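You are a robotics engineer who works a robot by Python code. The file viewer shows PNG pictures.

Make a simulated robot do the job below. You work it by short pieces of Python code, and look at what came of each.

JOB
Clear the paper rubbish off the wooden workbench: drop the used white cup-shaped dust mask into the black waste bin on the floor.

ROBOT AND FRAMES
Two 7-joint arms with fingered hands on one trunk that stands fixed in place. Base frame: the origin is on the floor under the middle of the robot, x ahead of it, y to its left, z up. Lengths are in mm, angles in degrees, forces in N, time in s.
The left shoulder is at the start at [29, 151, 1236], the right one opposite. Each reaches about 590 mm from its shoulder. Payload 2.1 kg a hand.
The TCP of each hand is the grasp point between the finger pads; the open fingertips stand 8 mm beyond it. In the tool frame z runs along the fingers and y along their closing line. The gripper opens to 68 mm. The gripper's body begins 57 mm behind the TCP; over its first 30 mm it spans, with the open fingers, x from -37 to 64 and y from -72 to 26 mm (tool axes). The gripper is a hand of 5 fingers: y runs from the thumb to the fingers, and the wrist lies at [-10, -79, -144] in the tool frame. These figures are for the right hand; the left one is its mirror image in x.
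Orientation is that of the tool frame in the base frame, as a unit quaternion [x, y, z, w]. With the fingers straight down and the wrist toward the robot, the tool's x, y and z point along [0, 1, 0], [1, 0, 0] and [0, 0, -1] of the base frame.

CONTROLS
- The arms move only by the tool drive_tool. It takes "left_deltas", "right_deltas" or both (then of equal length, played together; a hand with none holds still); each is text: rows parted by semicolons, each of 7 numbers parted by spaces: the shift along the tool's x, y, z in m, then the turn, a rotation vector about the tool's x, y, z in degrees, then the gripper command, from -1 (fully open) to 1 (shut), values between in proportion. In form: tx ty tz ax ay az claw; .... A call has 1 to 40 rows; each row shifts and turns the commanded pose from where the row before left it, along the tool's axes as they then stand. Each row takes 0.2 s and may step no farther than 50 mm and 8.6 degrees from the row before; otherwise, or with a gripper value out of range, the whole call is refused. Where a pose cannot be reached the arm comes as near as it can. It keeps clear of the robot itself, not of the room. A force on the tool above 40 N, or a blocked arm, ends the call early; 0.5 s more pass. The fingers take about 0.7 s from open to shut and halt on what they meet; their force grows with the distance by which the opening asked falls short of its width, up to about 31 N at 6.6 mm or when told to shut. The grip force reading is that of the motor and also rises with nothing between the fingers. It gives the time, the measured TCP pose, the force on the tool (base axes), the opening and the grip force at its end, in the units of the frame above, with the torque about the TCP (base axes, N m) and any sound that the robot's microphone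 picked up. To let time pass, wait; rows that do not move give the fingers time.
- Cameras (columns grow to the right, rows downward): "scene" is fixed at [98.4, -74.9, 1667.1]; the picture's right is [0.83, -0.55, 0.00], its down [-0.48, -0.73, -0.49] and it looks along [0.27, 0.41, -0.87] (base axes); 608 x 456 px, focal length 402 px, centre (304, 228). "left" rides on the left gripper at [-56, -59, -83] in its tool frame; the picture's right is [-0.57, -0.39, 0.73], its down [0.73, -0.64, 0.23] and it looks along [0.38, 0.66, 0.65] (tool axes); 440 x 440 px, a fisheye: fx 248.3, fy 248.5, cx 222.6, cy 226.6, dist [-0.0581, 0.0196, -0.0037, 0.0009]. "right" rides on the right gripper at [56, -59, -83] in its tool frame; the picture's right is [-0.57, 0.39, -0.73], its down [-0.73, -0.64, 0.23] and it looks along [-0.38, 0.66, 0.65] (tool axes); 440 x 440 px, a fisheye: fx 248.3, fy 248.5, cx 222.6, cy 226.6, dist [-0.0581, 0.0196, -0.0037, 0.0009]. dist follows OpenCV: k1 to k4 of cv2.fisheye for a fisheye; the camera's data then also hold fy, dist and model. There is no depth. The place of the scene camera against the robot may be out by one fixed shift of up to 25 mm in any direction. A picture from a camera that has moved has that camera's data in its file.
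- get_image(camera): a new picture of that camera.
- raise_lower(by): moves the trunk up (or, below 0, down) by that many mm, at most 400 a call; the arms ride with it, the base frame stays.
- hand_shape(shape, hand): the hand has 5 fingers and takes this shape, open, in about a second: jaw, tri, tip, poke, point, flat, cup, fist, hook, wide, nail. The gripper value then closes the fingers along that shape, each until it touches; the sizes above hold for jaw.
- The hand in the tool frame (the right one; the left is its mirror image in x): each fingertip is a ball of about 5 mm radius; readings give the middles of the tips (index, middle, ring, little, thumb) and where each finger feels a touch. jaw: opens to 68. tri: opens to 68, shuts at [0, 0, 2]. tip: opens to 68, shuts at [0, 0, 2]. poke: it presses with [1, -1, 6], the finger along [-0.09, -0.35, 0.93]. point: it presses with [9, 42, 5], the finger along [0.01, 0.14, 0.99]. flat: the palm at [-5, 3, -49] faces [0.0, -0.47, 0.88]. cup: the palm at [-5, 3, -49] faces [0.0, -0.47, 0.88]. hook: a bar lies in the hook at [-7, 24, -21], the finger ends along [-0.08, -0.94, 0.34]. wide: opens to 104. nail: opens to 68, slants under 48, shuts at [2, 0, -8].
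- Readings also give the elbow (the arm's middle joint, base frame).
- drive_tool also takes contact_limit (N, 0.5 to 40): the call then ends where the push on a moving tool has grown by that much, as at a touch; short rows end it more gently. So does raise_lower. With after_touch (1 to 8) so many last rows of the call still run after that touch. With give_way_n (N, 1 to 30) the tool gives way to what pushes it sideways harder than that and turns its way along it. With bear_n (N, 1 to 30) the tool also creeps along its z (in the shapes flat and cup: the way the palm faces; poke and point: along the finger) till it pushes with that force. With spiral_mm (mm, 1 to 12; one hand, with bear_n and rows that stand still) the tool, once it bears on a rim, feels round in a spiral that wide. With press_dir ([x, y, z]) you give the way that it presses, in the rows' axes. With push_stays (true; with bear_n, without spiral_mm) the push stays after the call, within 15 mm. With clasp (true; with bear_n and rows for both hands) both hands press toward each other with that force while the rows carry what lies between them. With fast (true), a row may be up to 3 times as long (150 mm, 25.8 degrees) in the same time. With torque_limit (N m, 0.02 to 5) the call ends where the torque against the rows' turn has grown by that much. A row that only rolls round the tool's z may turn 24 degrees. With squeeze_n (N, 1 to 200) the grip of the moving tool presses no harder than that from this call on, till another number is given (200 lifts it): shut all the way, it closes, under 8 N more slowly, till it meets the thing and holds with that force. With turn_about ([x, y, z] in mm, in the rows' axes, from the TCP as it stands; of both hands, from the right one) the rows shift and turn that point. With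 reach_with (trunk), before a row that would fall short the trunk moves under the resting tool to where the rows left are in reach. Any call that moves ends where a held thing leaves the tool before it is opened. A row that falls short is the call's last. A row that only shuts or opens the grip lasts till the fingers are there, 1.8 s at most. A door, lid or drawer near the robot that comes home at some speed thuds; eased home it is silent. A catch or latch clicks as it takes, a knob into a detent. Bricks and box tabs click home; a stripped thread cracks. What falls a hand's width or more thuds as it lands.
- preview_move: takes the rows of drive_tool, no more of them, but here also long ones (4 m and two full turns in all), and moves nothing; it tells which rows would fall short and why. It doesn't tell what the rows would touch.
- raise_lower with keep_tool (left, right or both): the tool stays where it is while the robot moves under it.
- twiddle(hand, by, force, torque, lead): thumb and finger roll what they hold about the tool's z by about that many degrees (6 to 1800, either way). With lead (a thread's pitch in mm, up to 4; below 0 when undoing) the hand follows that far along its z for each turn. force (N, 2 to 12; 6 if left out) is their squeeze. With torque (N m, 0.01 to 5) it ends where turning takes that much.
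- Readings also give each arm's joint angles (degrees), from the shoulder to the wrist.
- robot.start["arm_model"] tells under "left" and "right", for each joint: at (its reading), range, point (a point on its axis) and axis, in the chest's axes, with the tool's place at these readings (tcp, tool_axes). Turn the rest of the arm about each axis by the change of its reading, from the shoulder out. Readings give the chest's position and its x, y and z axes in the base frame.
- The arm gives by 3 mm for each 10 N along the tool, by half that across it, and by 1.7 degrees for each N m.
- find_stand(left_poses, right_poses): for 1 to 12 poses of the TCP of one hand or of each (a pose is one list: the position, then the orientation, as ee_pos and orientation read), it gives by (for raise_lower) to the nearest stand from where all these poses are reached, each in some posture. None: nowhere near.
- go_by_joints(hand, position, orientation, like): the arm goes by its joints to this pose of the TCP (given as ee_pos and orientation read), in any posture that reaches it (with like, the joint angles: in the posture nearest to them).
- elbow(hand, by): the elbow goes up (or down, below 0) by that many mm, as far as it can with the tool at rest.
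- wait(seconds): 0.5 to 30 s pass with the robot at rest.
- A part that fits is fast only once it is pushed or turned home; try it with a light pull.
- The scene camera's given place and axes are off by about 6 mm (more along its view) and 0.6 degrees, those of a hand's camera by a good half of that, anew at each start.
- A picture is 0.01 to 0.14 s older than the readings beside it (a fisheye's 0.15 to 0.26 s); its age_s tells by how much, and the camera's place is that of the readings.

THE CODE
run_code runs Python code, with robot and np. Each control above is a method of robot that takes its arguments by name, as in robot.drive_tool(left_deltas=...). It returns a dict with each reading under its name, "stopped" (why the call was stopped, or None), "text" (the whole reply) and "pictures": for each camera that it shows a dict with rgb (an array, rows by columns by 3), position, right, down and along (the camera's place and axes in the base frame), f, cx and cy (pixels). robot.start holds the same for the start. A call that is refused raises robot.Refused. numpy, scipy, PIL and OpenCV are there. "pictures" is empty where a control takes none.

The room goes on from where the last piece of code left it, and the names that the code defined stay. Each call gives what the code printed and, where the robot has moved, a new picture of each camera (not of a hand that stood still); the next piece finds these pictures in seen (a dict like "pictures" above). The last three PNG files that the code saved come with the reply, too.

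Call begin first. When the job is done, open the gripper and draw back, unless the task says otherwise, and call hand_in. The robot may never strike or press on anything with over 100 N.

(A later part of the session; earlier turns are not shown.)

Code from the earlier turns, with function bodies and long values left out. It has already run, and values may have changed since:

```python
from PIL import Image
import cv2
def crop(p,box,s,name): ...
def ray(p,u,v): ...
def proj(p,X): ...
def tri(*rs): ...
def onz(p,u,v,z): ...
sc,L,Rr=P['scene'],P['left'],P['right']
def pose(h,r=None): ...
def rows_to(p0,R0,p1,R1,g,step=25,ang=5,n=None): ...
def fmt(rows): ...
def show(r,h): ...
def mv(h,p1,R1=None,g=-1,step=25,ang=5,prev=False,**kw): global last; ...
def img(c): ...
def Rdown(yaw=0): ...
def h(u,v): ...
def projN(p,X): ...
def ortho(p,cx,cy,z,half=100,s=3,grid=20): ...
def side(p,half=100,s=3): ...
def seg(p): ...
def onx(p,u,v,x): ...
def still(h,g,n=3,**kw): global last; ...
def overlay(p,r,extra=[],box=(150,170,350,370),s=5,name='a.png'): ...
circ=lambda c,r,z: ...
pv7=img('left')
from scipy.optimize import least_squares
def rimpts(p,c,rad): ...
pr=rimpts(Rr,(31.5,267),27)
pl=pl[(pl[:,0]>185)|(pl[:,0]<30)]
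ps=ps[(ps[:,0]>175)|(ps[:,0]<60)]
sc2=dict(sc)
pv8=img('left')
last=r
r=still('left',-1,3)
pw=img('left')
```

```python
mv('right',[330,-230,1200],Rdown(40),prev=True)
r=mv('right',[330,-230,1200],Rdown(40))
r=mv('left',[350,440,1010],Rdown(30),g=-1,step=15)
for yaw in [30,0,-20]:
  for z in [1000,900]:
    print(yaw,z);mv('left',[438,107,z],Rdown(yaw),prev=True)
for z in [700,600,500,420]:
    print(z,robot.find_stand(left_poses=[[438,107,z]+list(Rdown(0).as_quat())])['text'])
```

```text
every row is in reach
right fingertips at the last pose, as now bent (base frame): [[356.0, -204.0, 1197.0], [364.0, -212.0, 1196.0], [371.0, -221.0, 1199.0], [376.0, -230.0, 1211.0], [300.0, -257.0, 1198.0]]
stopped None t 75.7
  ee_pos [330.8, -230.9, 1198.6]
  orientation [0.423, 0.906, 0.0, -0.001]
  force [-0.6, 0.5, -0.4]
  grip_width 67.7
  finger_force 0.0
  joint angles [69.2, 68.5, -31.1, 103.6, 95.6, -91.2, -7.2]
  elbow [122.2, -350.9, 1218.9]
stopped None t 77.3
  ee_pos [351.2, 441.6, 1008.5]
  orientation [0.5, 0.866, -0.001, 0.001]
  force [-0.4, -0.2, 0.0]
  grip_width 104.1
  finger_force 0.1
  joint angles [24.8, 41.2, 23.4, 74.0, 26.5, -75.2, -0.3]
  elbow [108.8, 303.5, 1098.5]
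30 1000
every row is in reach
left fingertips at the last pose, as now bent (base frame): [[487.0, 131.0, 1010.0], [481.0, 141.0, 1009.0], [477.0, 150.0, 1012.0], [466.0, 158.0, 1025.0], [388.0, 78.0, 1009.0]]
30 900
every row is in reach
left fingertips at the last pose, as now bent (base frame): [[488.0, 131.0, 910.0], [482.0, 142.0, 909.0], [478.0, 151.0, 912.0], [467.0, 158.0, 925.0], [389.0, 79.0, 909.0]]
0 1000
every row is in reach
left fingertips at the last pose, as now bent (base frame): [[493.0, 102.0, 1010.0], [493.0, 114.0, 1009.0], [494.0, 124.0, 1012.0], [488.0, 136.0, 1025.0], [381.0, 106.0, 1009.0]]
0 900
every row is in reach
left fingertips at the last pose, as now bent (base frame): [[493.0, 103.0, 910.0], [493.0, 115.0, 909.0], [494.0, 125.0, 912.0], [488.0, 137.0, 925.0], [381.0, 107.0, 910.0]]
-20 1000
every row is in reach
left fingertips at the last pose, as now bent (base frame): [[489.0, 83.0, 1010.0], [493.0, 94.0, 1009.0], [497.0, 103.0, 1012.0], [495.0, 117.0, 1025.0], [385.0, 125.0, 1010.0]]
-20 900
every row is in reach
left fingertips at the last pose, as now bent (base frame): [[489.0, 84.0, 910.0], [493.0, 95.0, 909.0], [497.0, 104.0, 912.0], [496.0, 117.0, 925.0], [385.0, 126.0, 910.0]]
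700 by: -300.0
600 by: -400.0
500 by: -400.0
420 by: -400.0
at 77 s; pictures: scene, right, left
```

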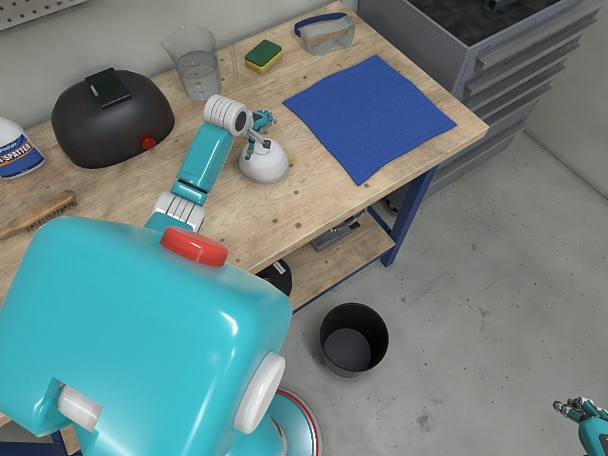

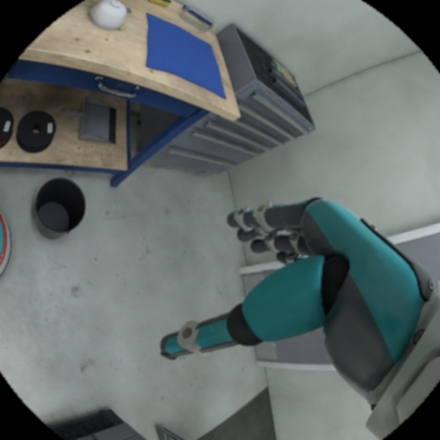

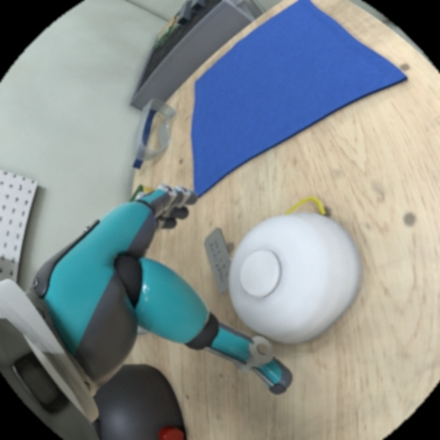

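```python
r=mv('left',[438,107,1010],Rdown(10),g=-1,step=20)
r=mv('left',[438,107,900],Rdown(10),g=-1,step=20)
print(r['chest position'])
```

```text
stopped None t 81.9
  ee_pos [438.0, 106.1, 1008.8]
  orientation [0.643, 0.766, 0.003, -0.002]
  force [0.1, 0.2, 0.1]
  grip_width 104.1
  finger_force 0.0
  joint angles [41.5, 12.3, -27.7, 88.2, 6.4, -87.5, 34.8]
  elbow [183.1, 188.7, 1079.3]
stopped None t 83.5
  ee_pos [435.9, 107.3, 900.7]
  orientation [0.643, 0.766, -0.001, 0.0]
  force [-0.6, 0.2, 0.0]
  grip_width 104.1
  finger_force 0.0
  joint angles [35.7, 11.6, -34.4, 66.8, 3.2, -60.9, 41.7]
  elbow [165.6, 182.0, 1067.7]
[14.1, -2.2, 1236.6]
at 84 s; pictures: scene, left
```

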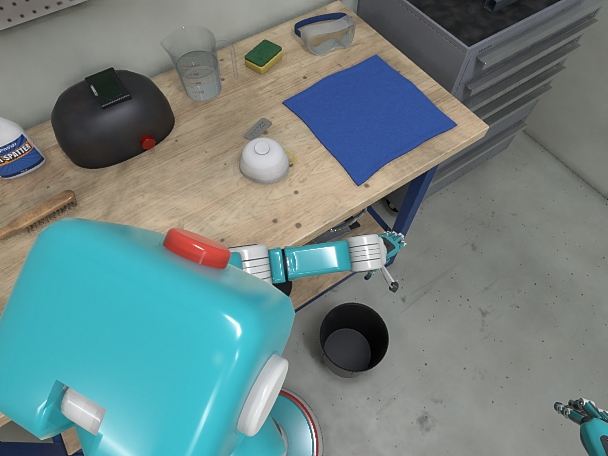

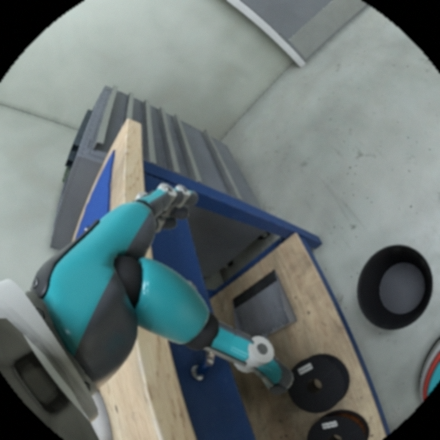

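```python
r=robot.elbow(hand='left',by=-15);last=r;show(r,'left')
r=robot.raise_lower(by=-90);last=r;show(r,'left');print(r['chest position'],r['chest axes'],r['right_ee_pos'],r['trunk travel left (down, up)'])
```

```text
stopped None t 84.4
  ee_pos [437.9, 106.1, 900.7]
  orientation [0.643, 0.766, -0.001, 0.0]
  force [-0.1, 0.0, 0.5]
  grip_width 104.1
  finger_force 0.2
  joint angles [30.9, 0.4, -14.1, 66.6, -8.4, -60.2, 26.4]
  elbow [152.8, 149.3, 1054.2]
stopped None t 86.1
  ee_pos [437.3, 107.3, 812.1]
  orientation [0.643, 0.766, 0.0, 0.001]
  force [-0.5, -0.6, 0.6]
  grip_width 104.1
  finger_force 0.0
  joint angles [29.6, -3.4, -7.9, 69.8, -12.2, -60.5, 21.5]
  elbow [152.3, 132.6, 962.6]
[19.5, -2.0, 1150.4] [[0.9974, 0.0001, -0.0716], [0.0, 1.0, 0.0014], [0.0716, -0.0014, 0.9974]] [328.7, -234.5, 1108.2] [-385.0, 519.0]
at 86 s; pictures: scene, right, left
```

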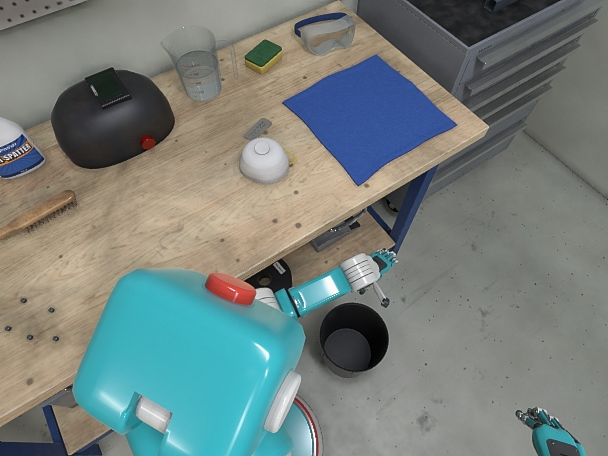

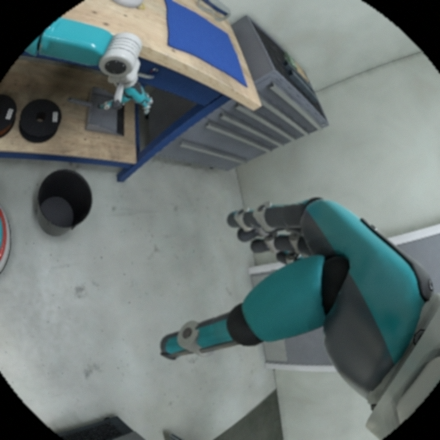

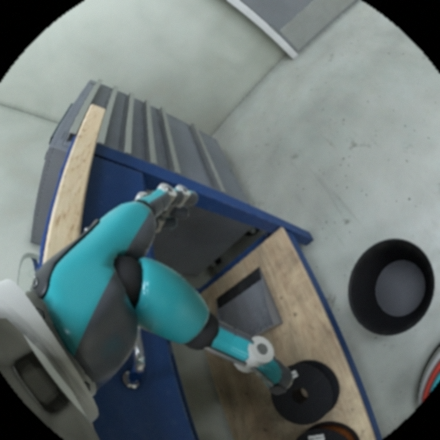

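```python
r=robot.raise_lower(by=-130);last=r;show(r,'left');print(r['chest position'],r['chest axes'],r['right_ee_pos'],r['trunk travel left (down, up)'])
```

```text
stopped None t 88.2
  ee_pos [437.1, 106.7, 680.5]
  orientation [0.642, 0.767, -0.004, 0.0]
  force [-0.6, 0.4, -0.1]
  grip_width 104.1
  finger_force 0.2
  joint angles [29.0, -6.4, -3.8, 77.2, -14.4, -63.3, 16.9]
  elbow [153.7, 123.8, 821.1]
[34.1, -2.4, 1015.7] [[0.9906, 0.0002, -0.1367], [0.0, 1.0, 0.0015], [0.1367, -0.0014, 0.9906]] [329.5, -233.5, 978.1] [-255.0, 649.0]
at 88 s; pictures: scene, right, left
```

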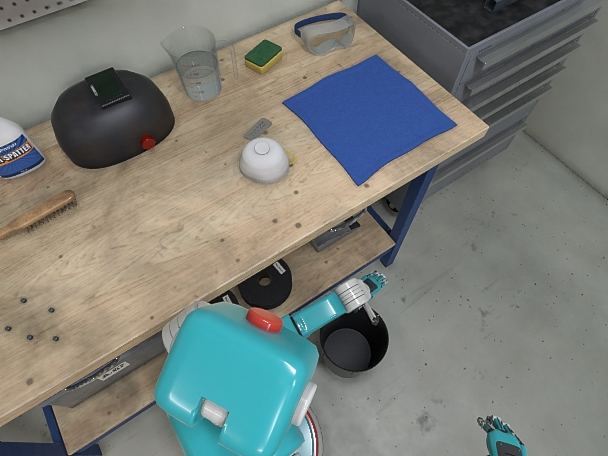

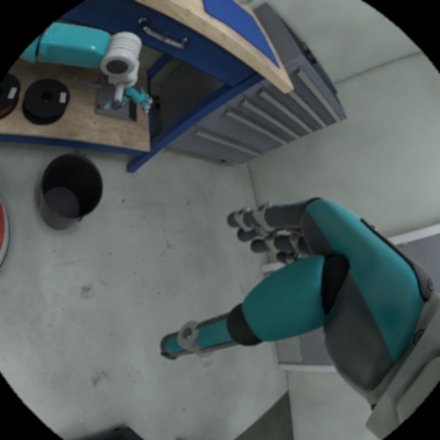

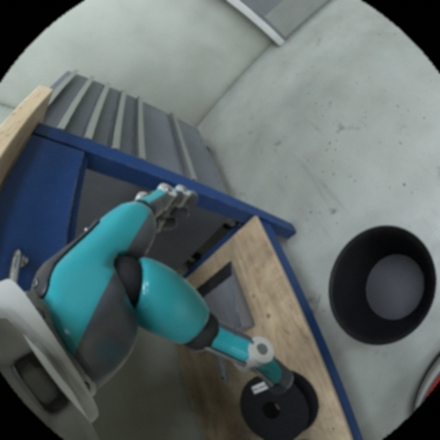

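```python
s=seen['scene'];s2=dict(s);s2['position']=s['position']+np.array([5,-17,0])
for uv in [(163,333),(172,319),(185,309),(198,301)]: print(onz(s2,*uv,1030))
pL=seen['left'];pR=seen['right']
pl=rimpts(pL,(383,285),55);pr2=rimpts(pR,(72,186),31);pr2=pr2[(pr2[:,0]>185)|(pr2[:,0]<50)]
pl=pl[(pl[:,0]>50)&(pl[:,0]<310)]
for z in [260,275,290,305]:
    for n,p,pts in [('R',Rr,pr),('L',pL,pl),('R2',pR,pr2)]:
        X=np.array([onz(p,u,v,z)[:2] for a,u,v in pts])
        f=least_squares(lambda q:np.linalg.norm(X-q[:2],axis=1)-q[2],[430,110,120],loss='soft_l1')
        print(z,n,f.x,np.abs(f.fun).mean().round(1),end=' | ')
    print()
for z in [620,580,540]:
    mv('left',[438,107,z],Rdown(10),prev=True)
crop(s,(130,260,420,456),4,'a.png')
```

```text
[   9.6  170.5 1030. ]
[  30.9  183.4 1030. ]
[  55.6  187.  1030. ]
[  79.4  187.5 1030. ]
260 R [442.8 108.8 117.9] 0.7 | 260 L [441.8 108.7 118.2] 0.3 | 260 R2 [445.4 109.  119.7] 7.9 | 
275 R [441.5 108.3 116.3] 0.7 | 275 L [440.2 106.7 114.7] 0.3 | 275 R2 [441.7 102.7 117.5] 7.8 | 
290 R [440.3 107.8 114.6] 0.7 | 290 L [438.5 104.8 111.2] 0.3 | 290 R2 [438.1  96.4 115.3] 7.7 | 
305 R [439.1 107.3 112.9] 0.7 | 305 L [436.9 102.8 107.7] 0.3 | 305 R2 [434.4  90.1 113. ] 7.5 | 
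every row is in reach
left fingertips at the last pose, as now bent (base frame): [[494.0, 113.0, 631.0], [492.0, 124.0, 631.0], [491.0, 134.0, 633.0], [483.0, 145.0, 646.0], [383.0, 97.0, 630.0]]
every row is in reach
left fingertips at the last pose, as now bent (base frame): [[494.0, 113.0, 591.0], [492.0, 125.0, 591.0], [491.0, 135.0, 593.0], [483.0, 145.0, 606.0], [383.0, 98.0, 590.0]]
left hand would fall short: row 5, 6 (row 5: the arm is stretched; short by 18.0 mm and 0.0 degrees; the last pose is in reach with the trunk moved by -100.0 mm; with reach_with the robot looks for a place from which the rows are in reach)
left fingertips at the last pose, as now bent (base frame): [[494.0, 113.0, 551.0], [492.0, 125.0, 551.0], [492.0, 135.0, 553.0], [483.0, 145.0, 566.0], [383.0, 98.0, 550.0]]
at 88 s; pictures: scene, a.png
```

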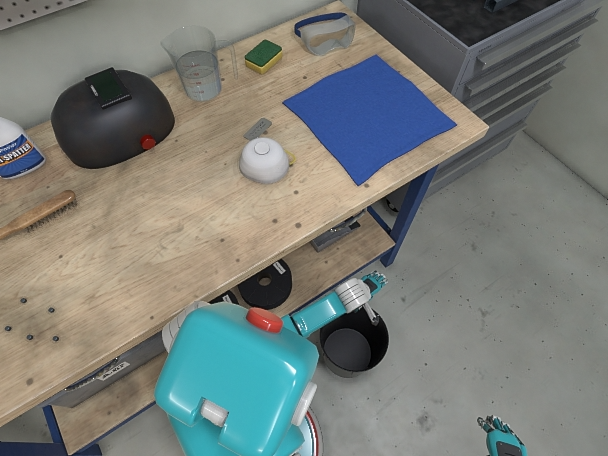

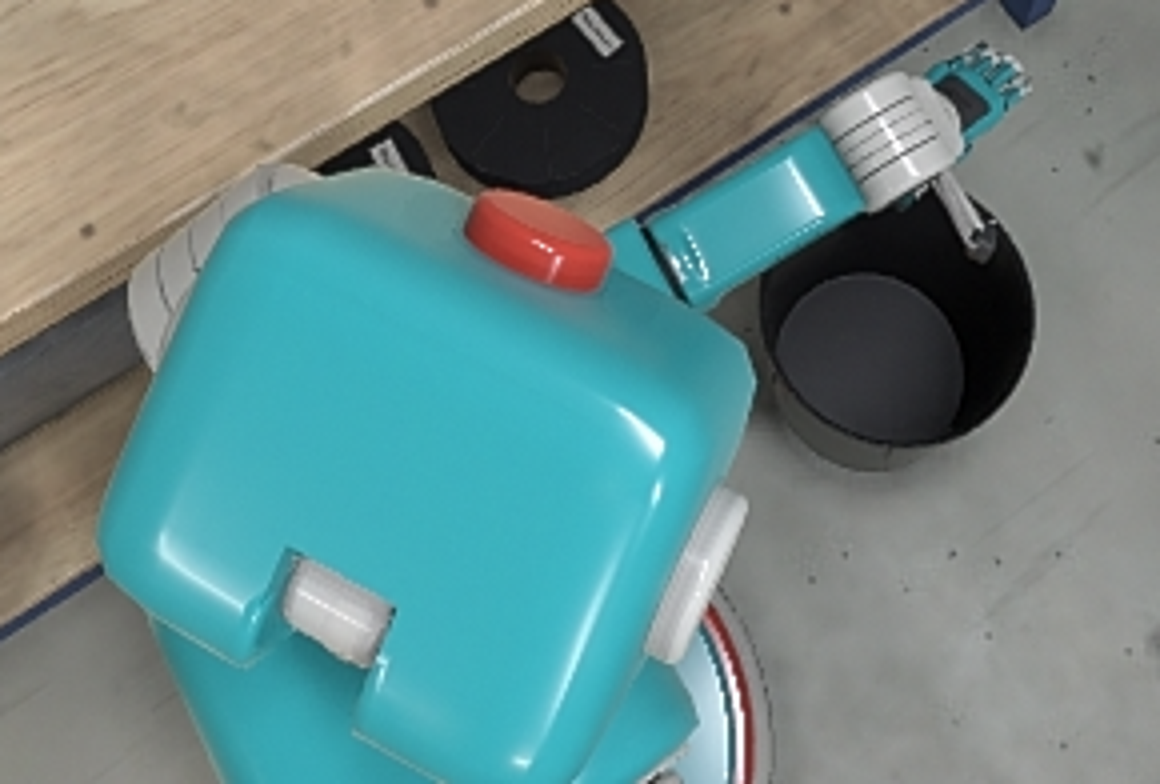

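```python
r=robot.raise_lower(by=220);last=r;show(r,'left')
r=mv('left',[430,107,1020],Rdown(10),g=-1,step=25)
vc=np.array([361.0,468.5]);ey=np.array([np.cos(np.radians(30)),np.sin(np.radians(30))]);ex=np.array([-ey[1],ey[0]])
tgt=vc-6.5*ey-3*ex;print(tgt)
r=mv('left',[tgt[0],tgt[1],1010],Rdown(30),g=-1,step=20)
r=mv('left',[tgt[0],tgt[1],960],Rdown(30),g=-1,step=10)
robot.wait(seconds=.5);pw=img('left');crop(pw,(100,100,440,440),3,'a.png')
```

```text
stopped None t 91.5
  ee_pos [438.6, 106.7, 901.2]
  orientation [0.643, 0.766, -0.003, 0.002]
  force [0.7, 0.0, 0.7]
  grip_width 104.1
  finger_force 0.0
  joint angles [29.9, -7.7, -0.9, 66.8, -15.6, -58.6, 16.3]
  elbow [153.2, 122.1, 1054.4]
stopped None t 93.0
  ee_pos [427.1, 107.2, 1021.2]
  orientation [0.642, 0.767, 0.002, -0.002]
  force [0.6, -0.3, -0.7]
  grip_width 104.1
  finger_force 0.0
  joint angles [37.0, 4.1, -16.3, 93.1, -2.5, -91.9, 24.3]
  elbow [174.8, 162.0, 1071.3]
[356.9 462.7]
stopped None t 98.0
  ee_pos [359.0, 462.3, 1006.8]
  orientation [0.501, 0.866, -0.001, 0.0]
  force [0.1, 0.3, 0.1]
  grip_width 104.1
  finger_force 0.0
  joint angles [30.6, 47.0, 15.2, 61.4, 32.4, -68.3, -1.8]
  elbow [119.2, 312.7, 1121.4]
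stopped None t 99.4
  ee_pos [356.4, 462.7, 960.2]
  orientation [0.501, 0.866, -0.001, 0.0]
  force [0.3, -0.5, 0.3]
  grip_width 104.1
  finger_force 0.0
  joint angles [28.9, 43.9, 15.0, 53.1, 32.5, -58.2, -5.4]
  elbow [118.5, 306.4, 1109.0]
at 100 s; pictures: scene, right, left, a.png
```

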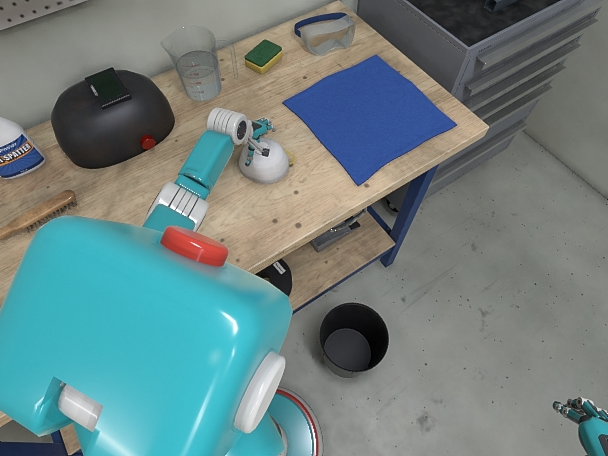

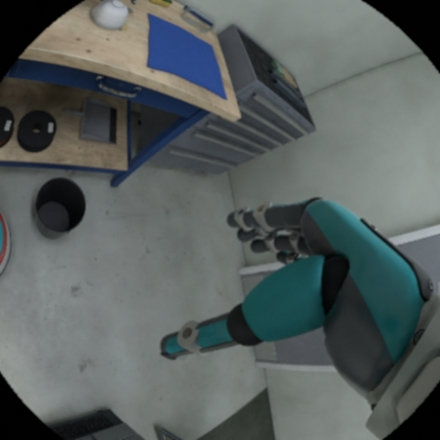

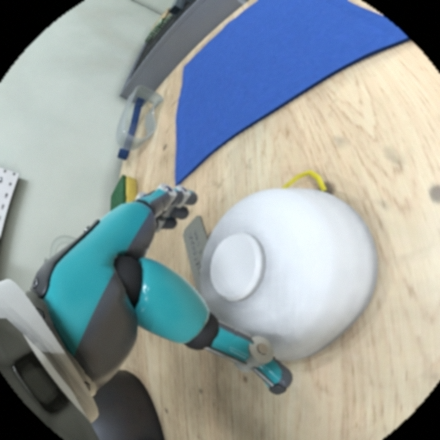

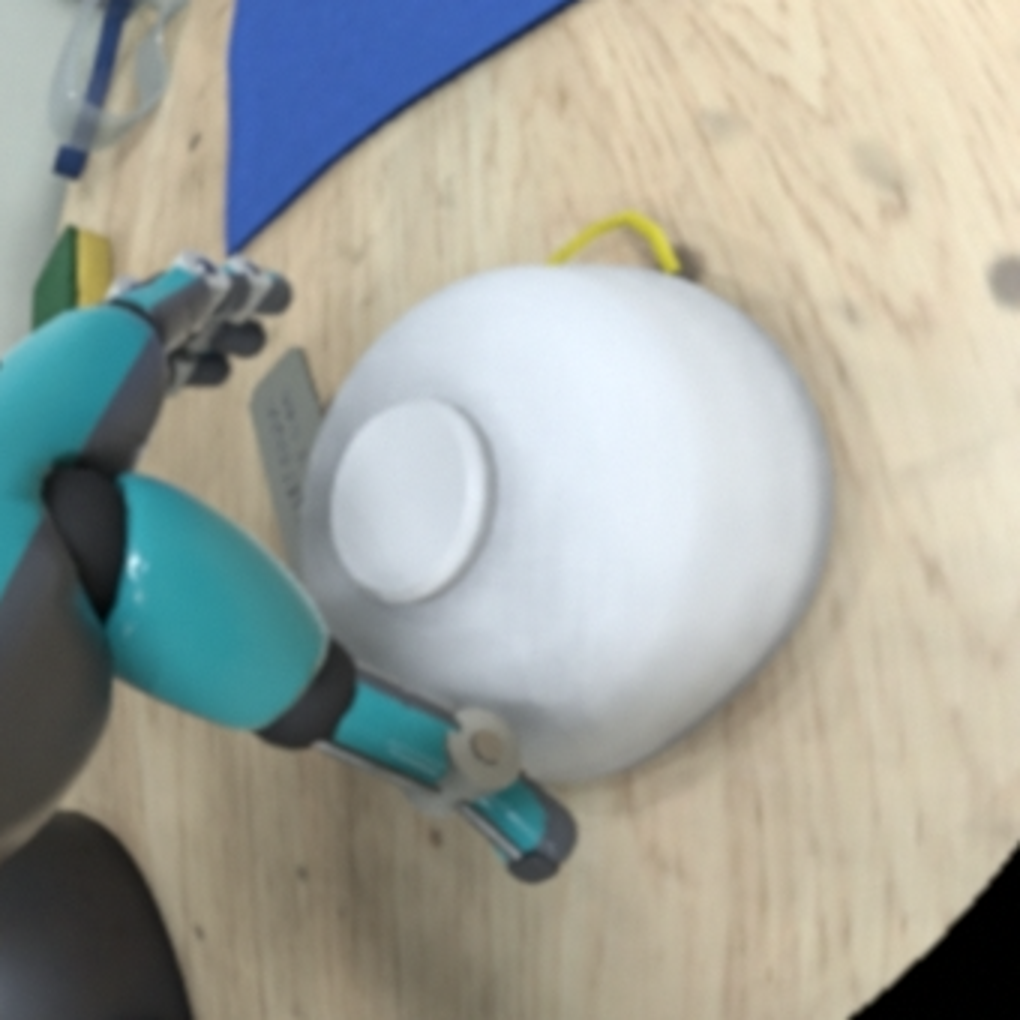

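```python
r=mv('left',[355,460.3,948],Rdown(30),g=-1,step=5)
r=mv('left',[355,460.3,920],Rdown(30),g=-1,step=2,contact_limit=3)
r=still('left',-1,8,bear_n=4)
pw=img('left');crop(pw,(100,100,440,440),3,'a.png')
crop(img('scene'),(220,110,300,200),10,'b.png')
```

```text
stopped None t 100.7
  ee_pos [355.6, 459.7, 948.0]
  orientation [0.501, 0.866, -0.002, 0.0]
  force [-0.1, 0.4, -0.2]
  grip_width 104.1
  finger_force 0.0
  joint angles [28.2, 42.8, 14.8, 51.7, 32.3, -55.8, -5.7]
  elbow [121.6, 303.2, 1106.5]
stopped stopped in row 12 (left hand): the force on the tool changed by as much as was asked; the commanded pose now lies on the row's line, as far along as the tool got t 103.7
  ee_pos [356.8, 461.3, 929.1]
  orientation [0.497, 0.868, 0.002, -0.001]
  force [-0.3, 0.2, 1.7]
  grip_width 104.1
  finger_force 0.1
  joint angles [30.0, 41.5, 14.0, 45.0, 32.2, -50.1, -8.2]
  elbow [125.3, 298.4, 1106.0]
None [354.9, 460.4, 926.9] 103.7 0.0 [0.2, 0.4, 2.4] [[-4.1, 55.3, -10.4], [7.4, 57.4, -10.1], [18.7, 57.0, -11.8], [30.5, 50.8, -24.6], [0.1, -56.1, -9.3]] [('left_touch', [[-4.1, 51.2, -12.6], None, None, None, [-1.5, -39.6, -14.4]])]
at 106 s; pictures: scene, left, a.png, b.png
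```

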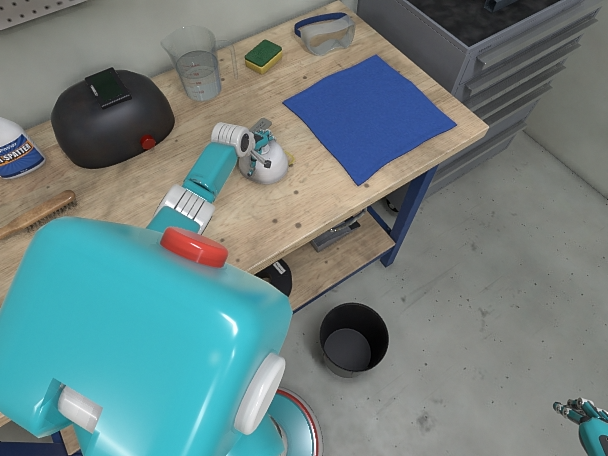

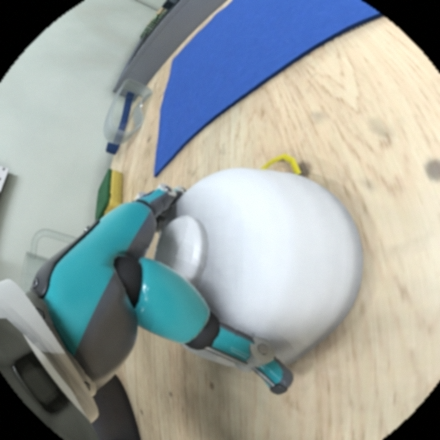

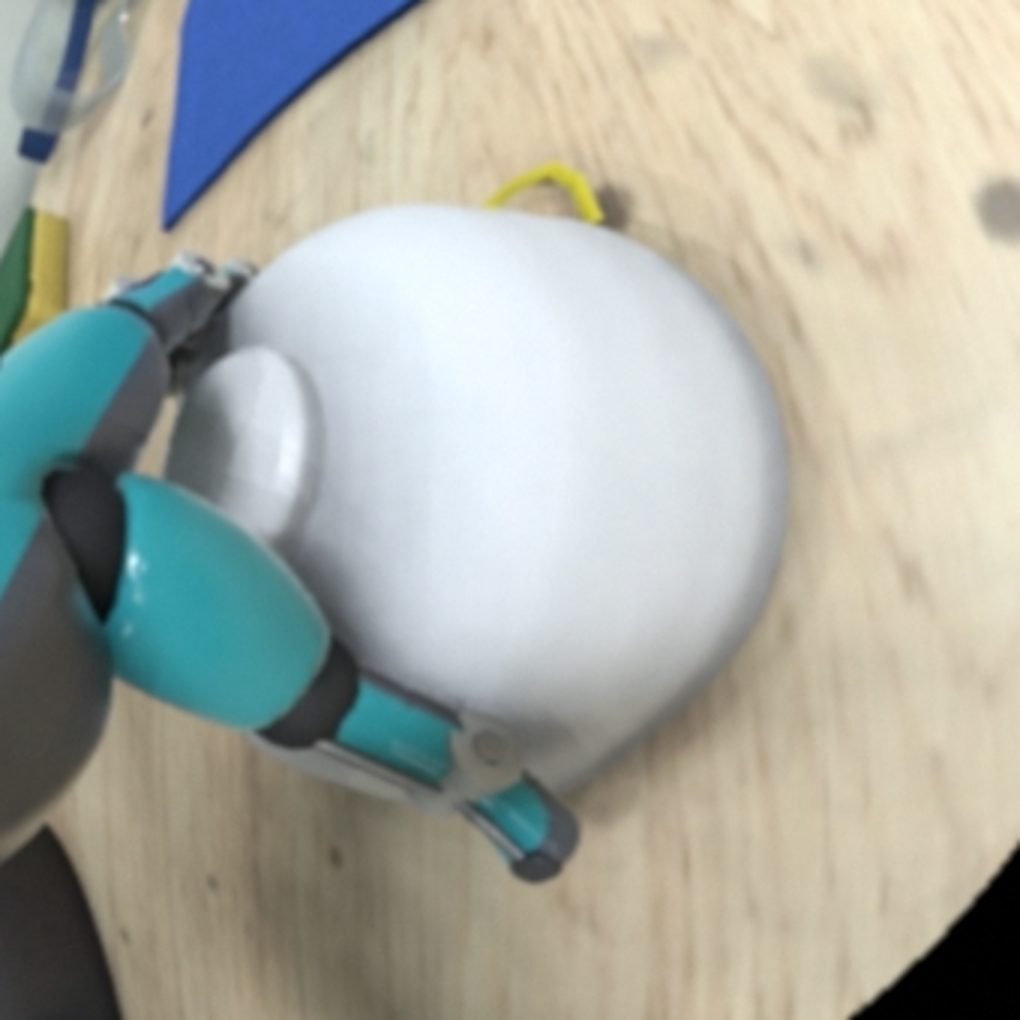

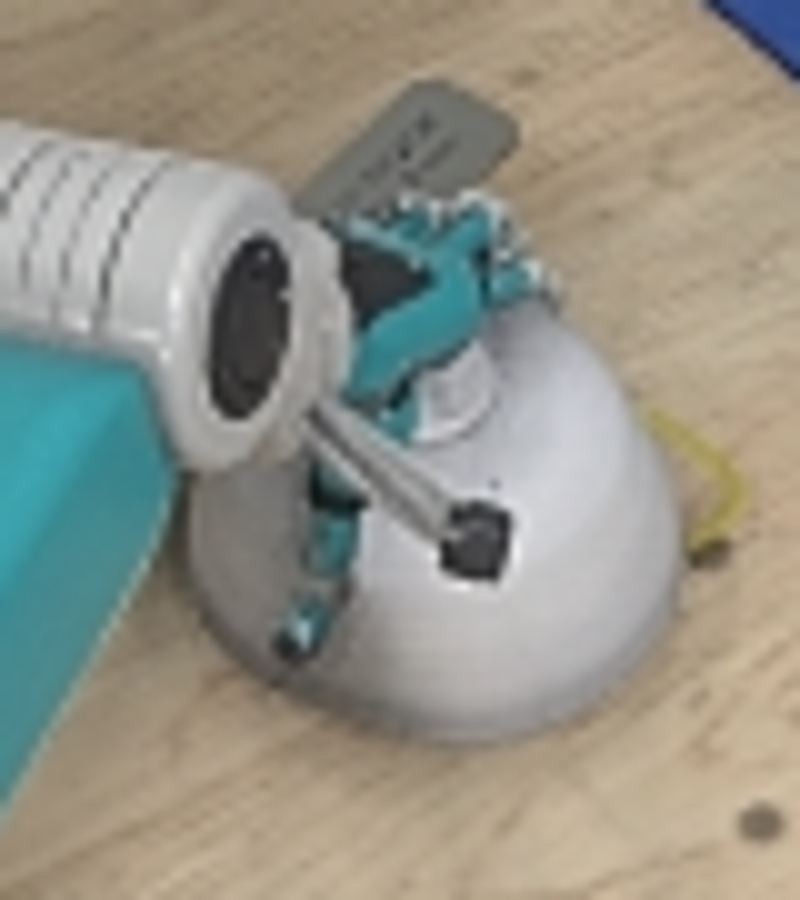

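```python
r=still('left',1,10,bear_n=3,squeeze_n=8)
pw=img('left');crop(pw,(100,100,440,440),3,'a.png')
crop(img('scene'),(220,110,300,200),10,'b.png')
```

```text
None [355.2, 460.3, 926.8] 97.5 5.1 [-0.3, -1.2, 2.9] [[-3.8, 51.9, -7.5], [7.5, 52.4, -6.7], [18.1, 49.4, -5.8], [28.5, 46.1, -19.4], [0.0, -52.9, -7.3]] [('left_touch', [[-4.0, 46.8, -11.4], [5.3, 47.7, -6.3], [17.2, 45.7, -4.8], None, [0.0, -39.2, -13.6]])]
at 108 s; pictures: scene, left, a.png, b.png
```

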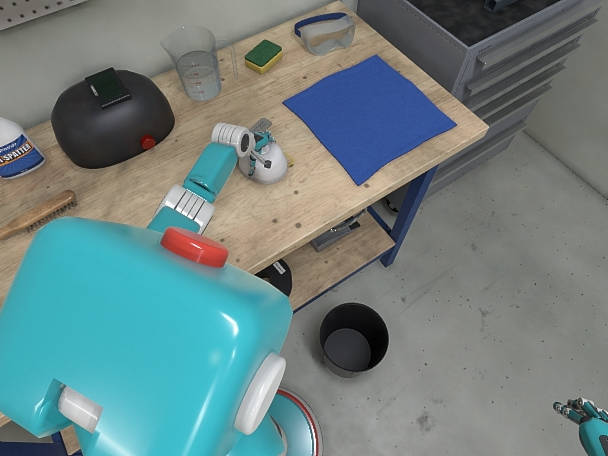

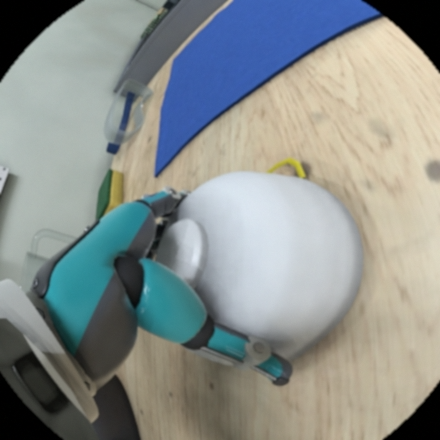

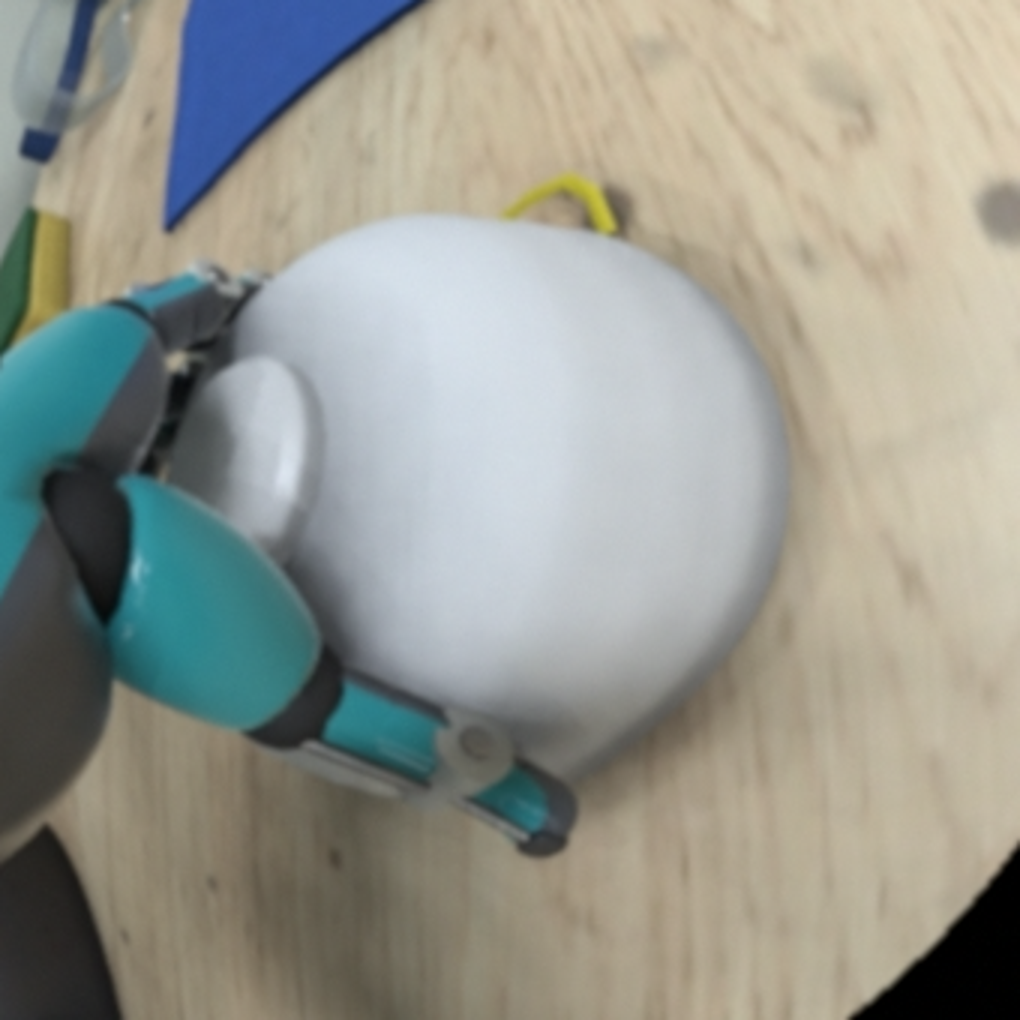

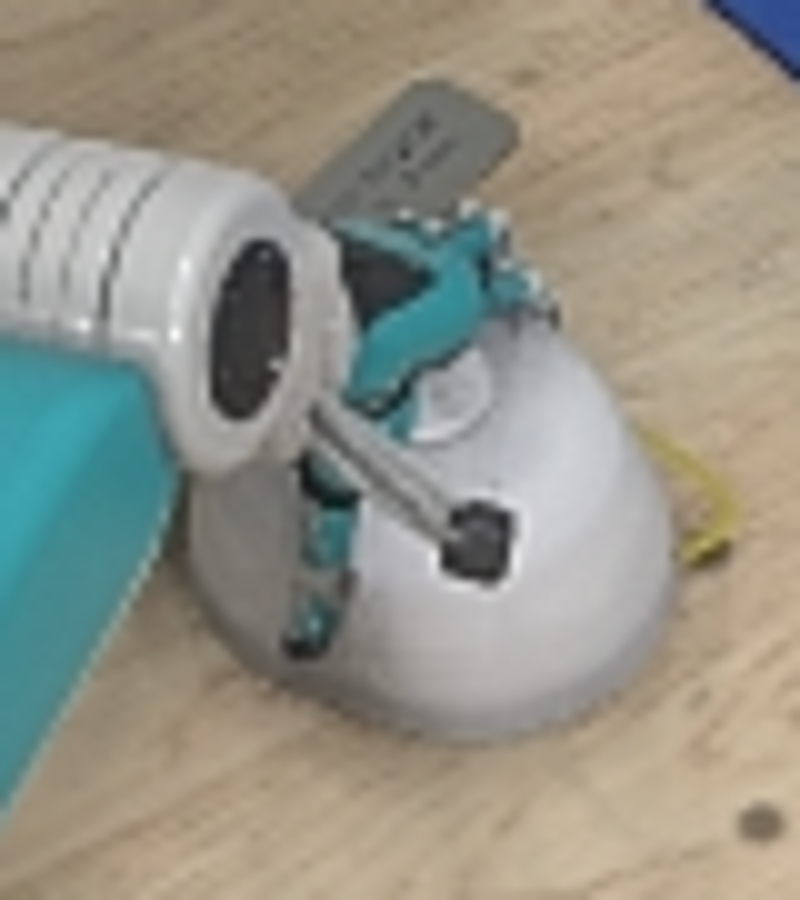

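```python
for i in range(3):
    r=still('left',1,10,bear_n=3,squeeze_n=12)
pw=img('left');crop(pw,(100,100,440,440),3,'a.png')
crop(img('scene'),(220,110,300,200),10,'b.png')
```

```text
None [356.4, 461.2, 928.4] 85.6 9.7 [-0.2, 0.3, 5.0] [[-3.6, 47.0, -3.8], [8.3, 48.3, -1.8], [18.1, 43.9, -2.9], [28.3, 41.4, -14.9], [0.0, -47.0, -3.4]] [('left_touch', [[-2.7, 44.0, -3.0], [7.1, 43.9, -2.3], [16.1, 42.3, -2.0], None, [-0.6, -41.0, -13.3]])]
None [355.7, 460.4, 929.4] 71.3 11.8 [-0.6, -1.1, 3.5] [[-3.2, 37.9, 1.3], [7.3, 38.2, 2.0], [17.2, 36.1, 1.3], [28.1, 35.0, -11.8], [-0.2, -39.3, 0.0]] [('left_touch', [[-4.0, 32.3, -11.1], [7.1, 35.0, 1.9], [16.7, 31.5, 2.7], None, [-0.3, -35.9, 0.1]])]
None [355.4, 461.0, 929.1] 61.4 12.1 [-0.4, -1.4, 4.1] [[-4.2, 35.2, 3.3], [8.2, 35.1, 2.7], [17.9, 32.5, 1.8], [27.9, 32.7, -9.7], [-0.3, -35.0, 1.6]] [('left_touch', [[-3.6, 28.5, -10.9], [6.4, 31.0, 3.8], [16.5, 28.1, 1.6], None, [-0.9, -31.3, -11.0]])]
at 115 s; pictures: scene, left, a.png, b.png
```

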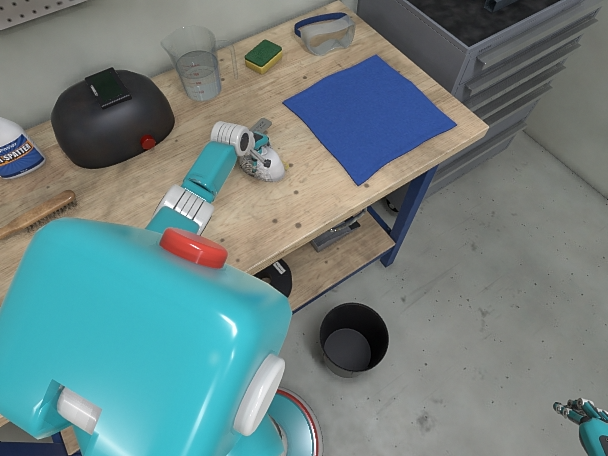

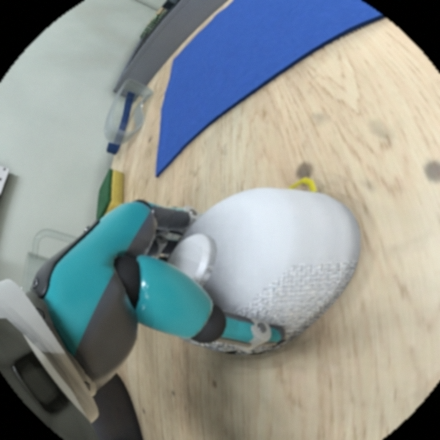

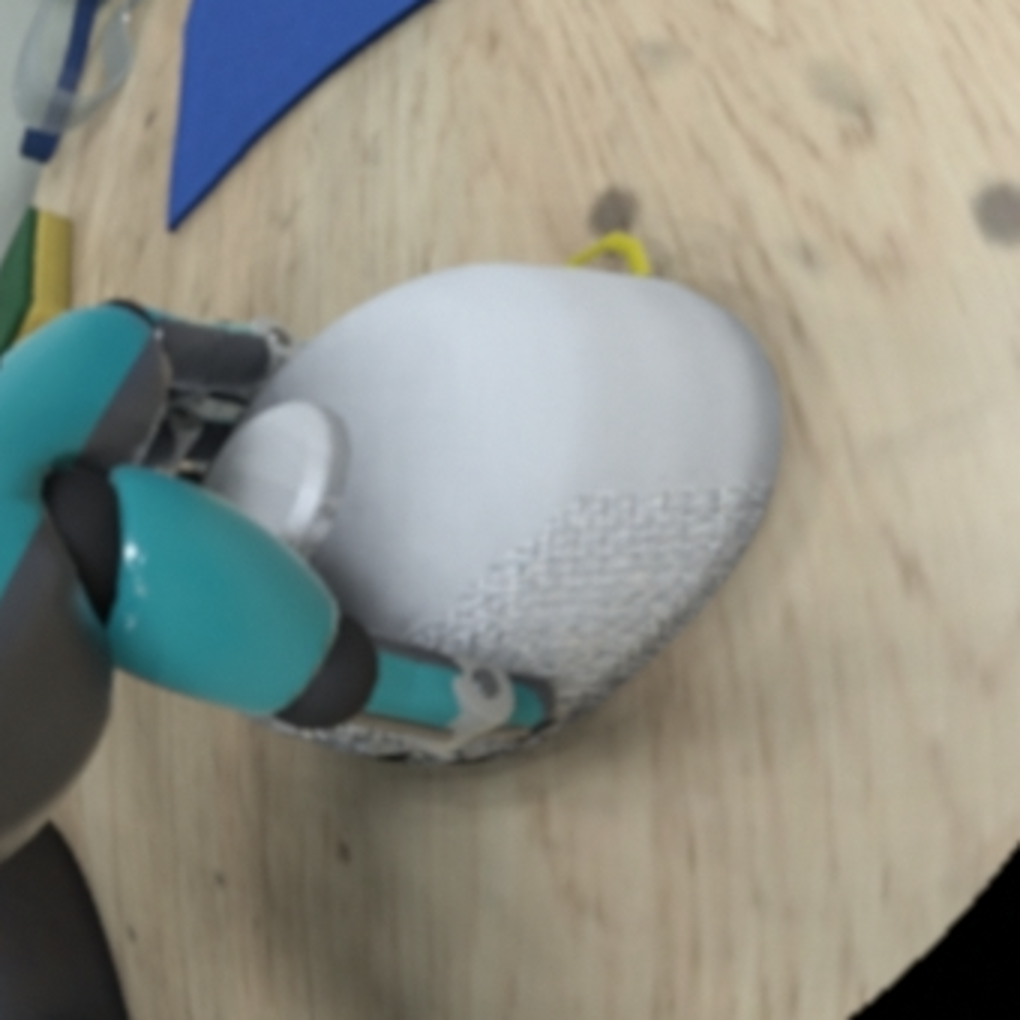

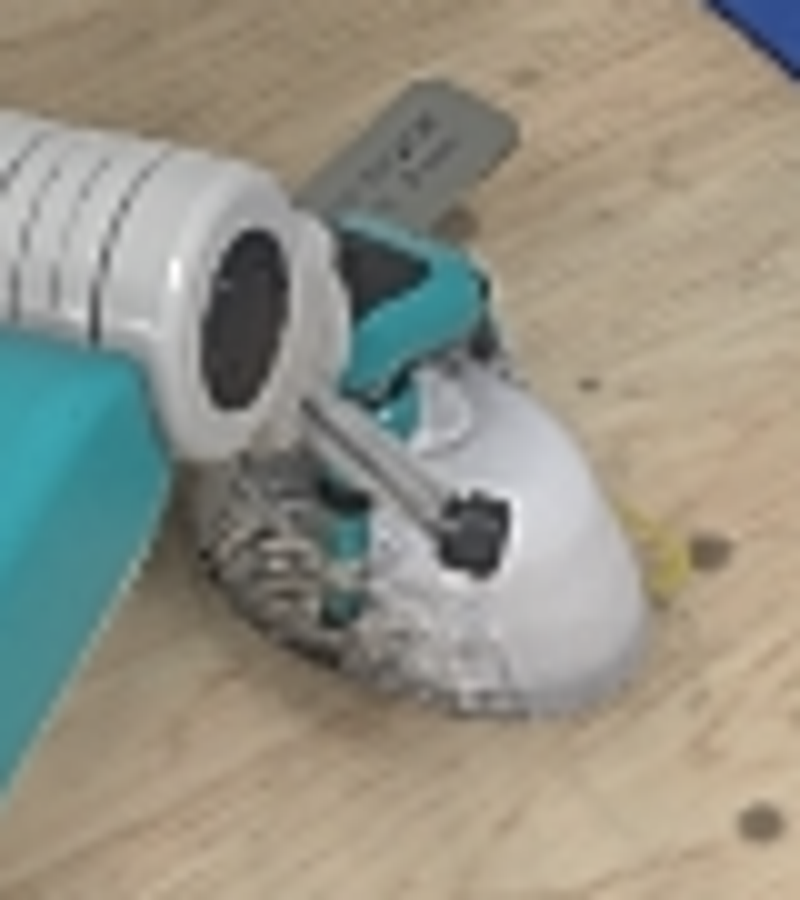

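```python
p0,R0=pose('left')
r=mv('left',p0+[0,0,11],R0,g=1,step=4)
t0=img('left')
for i in range(5):
    r=robot.wait(seconds=4);last=r
    print(r['time_s'],r['left_grip_width'],r['left_finger_force'],r.get('left_touch'),r.get('left_mean force'))
t1=img('left')
im=np.hstack([t0['rgb'][160:380,140:380],t1['rgb'][160:380,140:380]])
Image.fromarray(im).resize((1440,660),Image.BICUBIC).save('a.png')
crop(img('scene'),(220,110,300,200),10,'b.png')
```

```text
stopped None t 116.4
  ee_pos [354.8, 460.8, 939.8]
  orientation [0.497, 0.868, 0.002, 0.0]
  force [-0.7, -0.5, 0.3]
  grip_width 61.8
  finger_force 12.2
  joint angles [27.9, 42.2, 14.7, 50.4, 31.9, -53.6, -5.8]
  elbow [117.9, 301.2, 1104.7]
120.4 60.9 11.7 [[-4.5, 25.9, -9.0], [8.9, 30.5, 2.4], [18.2, 27.4, 1.8], None, [-0.6, -30.0, -1.5]] [-0.01, 0.05, -0.13]
124.4 61.6 11.8 [[-4.4, 26.2, -8.6], [8.9, 30.9, 3.9], [17.5, 27.9, 2.2], None, [-0.3, -30.3, -1.4]] [-0.01, -0.07, -0.17]
128.4 61.6 12.0 [[-4.1, 25.2, -9.3], [7.6, 29.2, 4.7], [18.4, 28.4, 1.8], None, [0.0, -29.5, -3.0]] [0.05, -0.03, -0.07]
132.4 60.3 12.3 [[-4.9, 25.5, -6.6], [8.5, 30.2, 4.1], [18.3, 26.8, 2.6], None, [0.1, -30.1, -0.5]] [0.09, -0.06, -0.14]
136.4 60.3 12.3 [[-3.6, 27.0, -7.3], [8.3, 30.0, 3.7], [18.0, 26.1, 2.3], None, [0.2, -29.9, 0.3]] [0.05, -0.04, -0.12]
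at 136 s; pictures: scene, left, a.png, b.png
```

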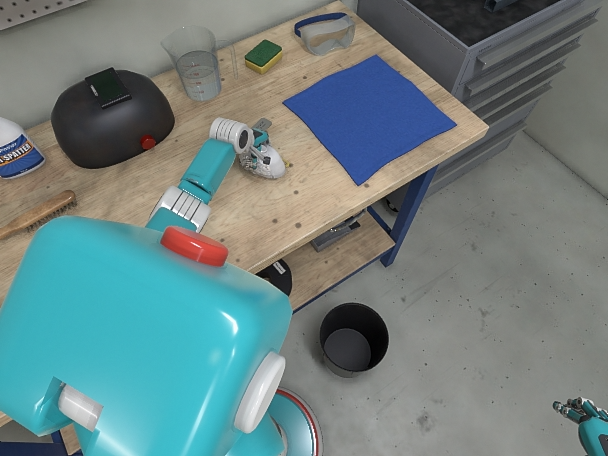

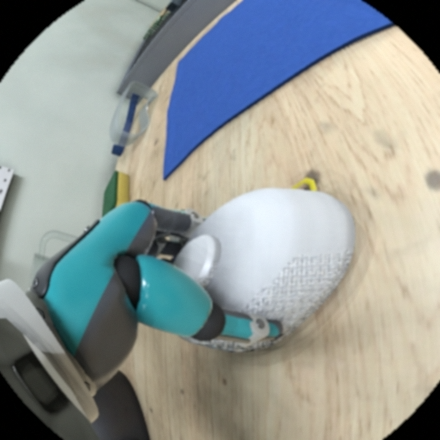

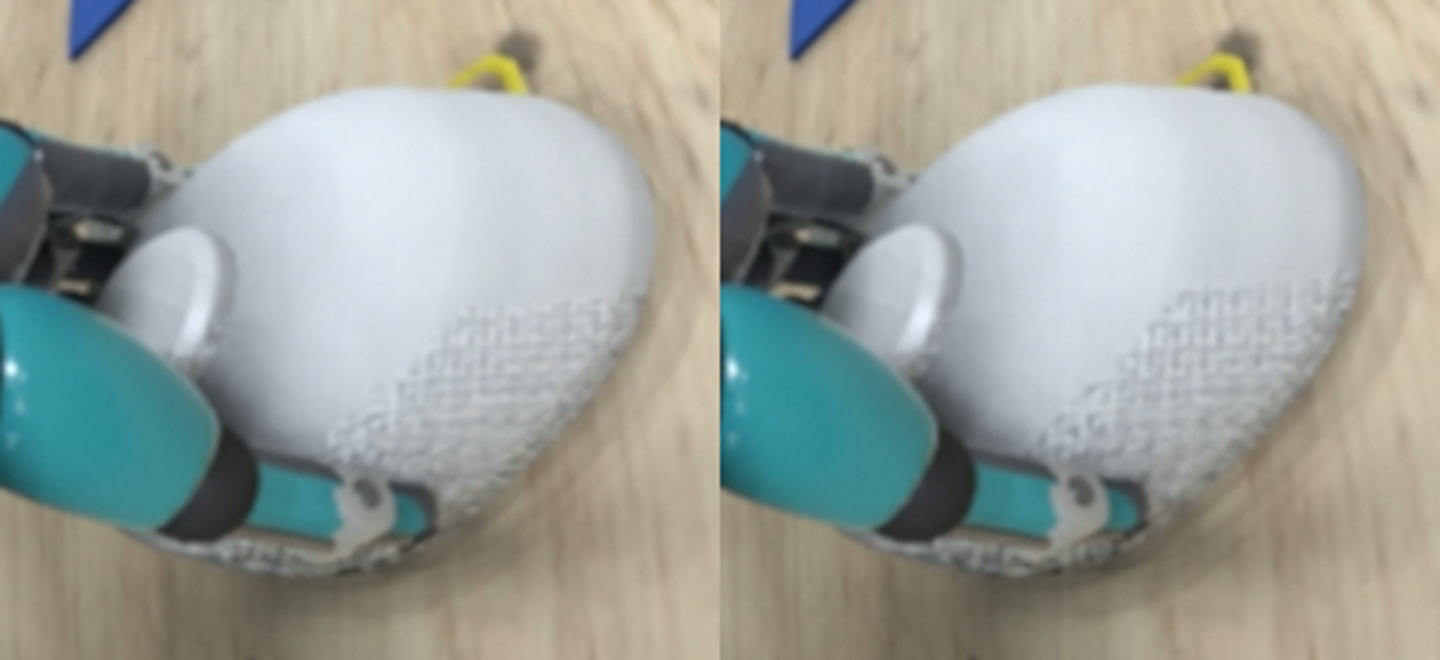

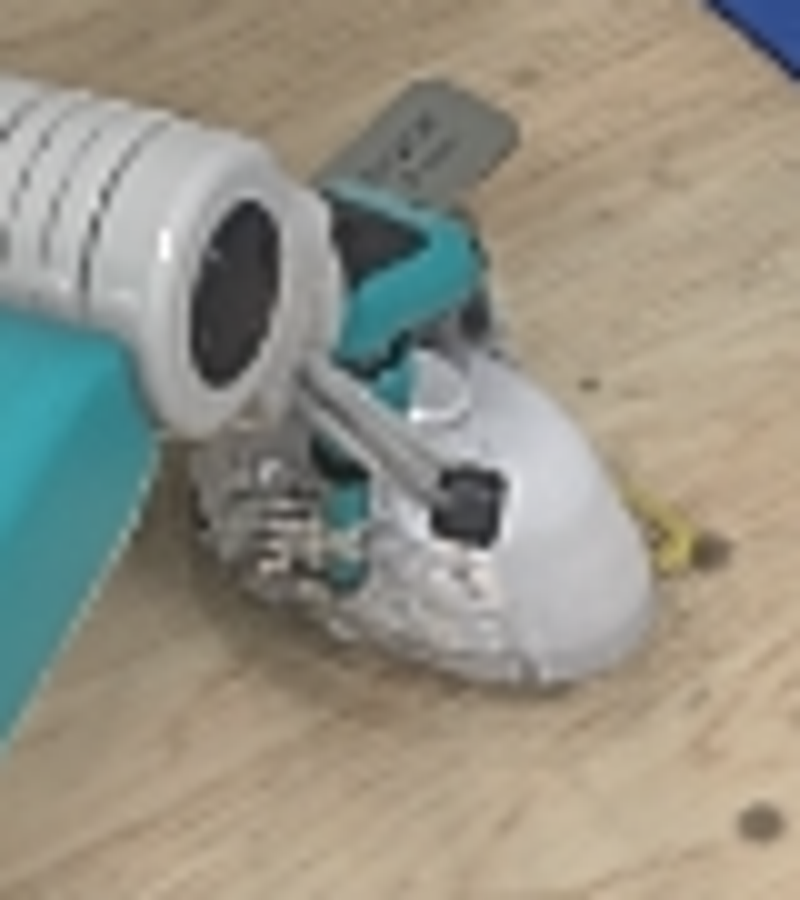

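```python
p0,R0=pose('left')
r=mv('left',[p0[0],p0[1]-5,1000],Rdown(30),g=1,step=10)
assert r['stopped'] is None and r['left_grip_width']>50
r=mv('left',[440,108,1000],Rdown(10),g=1,step=18)
assert r['stopped'] is None and r['left_grip_width']>50
r=mv('left',[441,108,900],Rdown(10),g=1,step=15)
print(r.get('left_touch'))
if r['left_elbow'][1]>150:
    r=robot.elbow(hand='left',by=-15);last=r;show(r,'left')
```

```text
stopped None t 138.1
  ee_pos [356.0, 456.2, 1002.5]
  orientation [0.501, 0.865, 0.002, 0.0]
  force [-0.5, 0.1, -0.2]
  grip_width 60.3
  finger_force 12.1
  joint angles [26.3, 46.3, 16.5, 65.9, 32.1, -68.4, 0.4]
  elbow [111.9, 315.3, 1110.6]
stopped None t 143.2
  ee_pos [438.6, 109.2, 1001.3]
  orientation [0.644, 0.765, -0.003, 0.002]
  force [0.9, 0.6, 0.1]
  grip_width 61.5
  finger_force 11.7
  joint angles [40.6, 12.6, -27.1, 86.2, 6.9, -84.5, 34.5]
  elbow [179.9, 188.5, 1076.2]
stopped None t 145.0
  ee_pos [441.2, 106.8, 898.4]
  orientation [0.643, 0.766, 0.003, 0.0]
  force [0.7, 0.1, 0.7]
  grip_width 61.4
  finger_force 12.3
  joint angles [36.7, 10.6, -33.8, 64.1, 2.8, -59.5, 40.7]
  elbow [167.1, 176.4, 1068.3]
[[-3.9, 26.0, -6.0], [7.0, 30.0, 3.7], [16.9, 26.6, 0.6], None, [-0.1, -29.3, -2.3]]
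stopped None t 145.9
  ee_pos [441.0, 106.7, 898.4]
  orientation [0.643, 0.766, 0.001, 0.0]
  force [0.7, 0.0, -0.4]
  grip_width 61.4
  finger_force 11.9
  joint angles [31.7, -1.7, -10.6, 63.9, -10.6, -58.4, 23.9]
  elbow [160.3, 139.9, 1058.8]
at 146 s; pictures: scene, left
```

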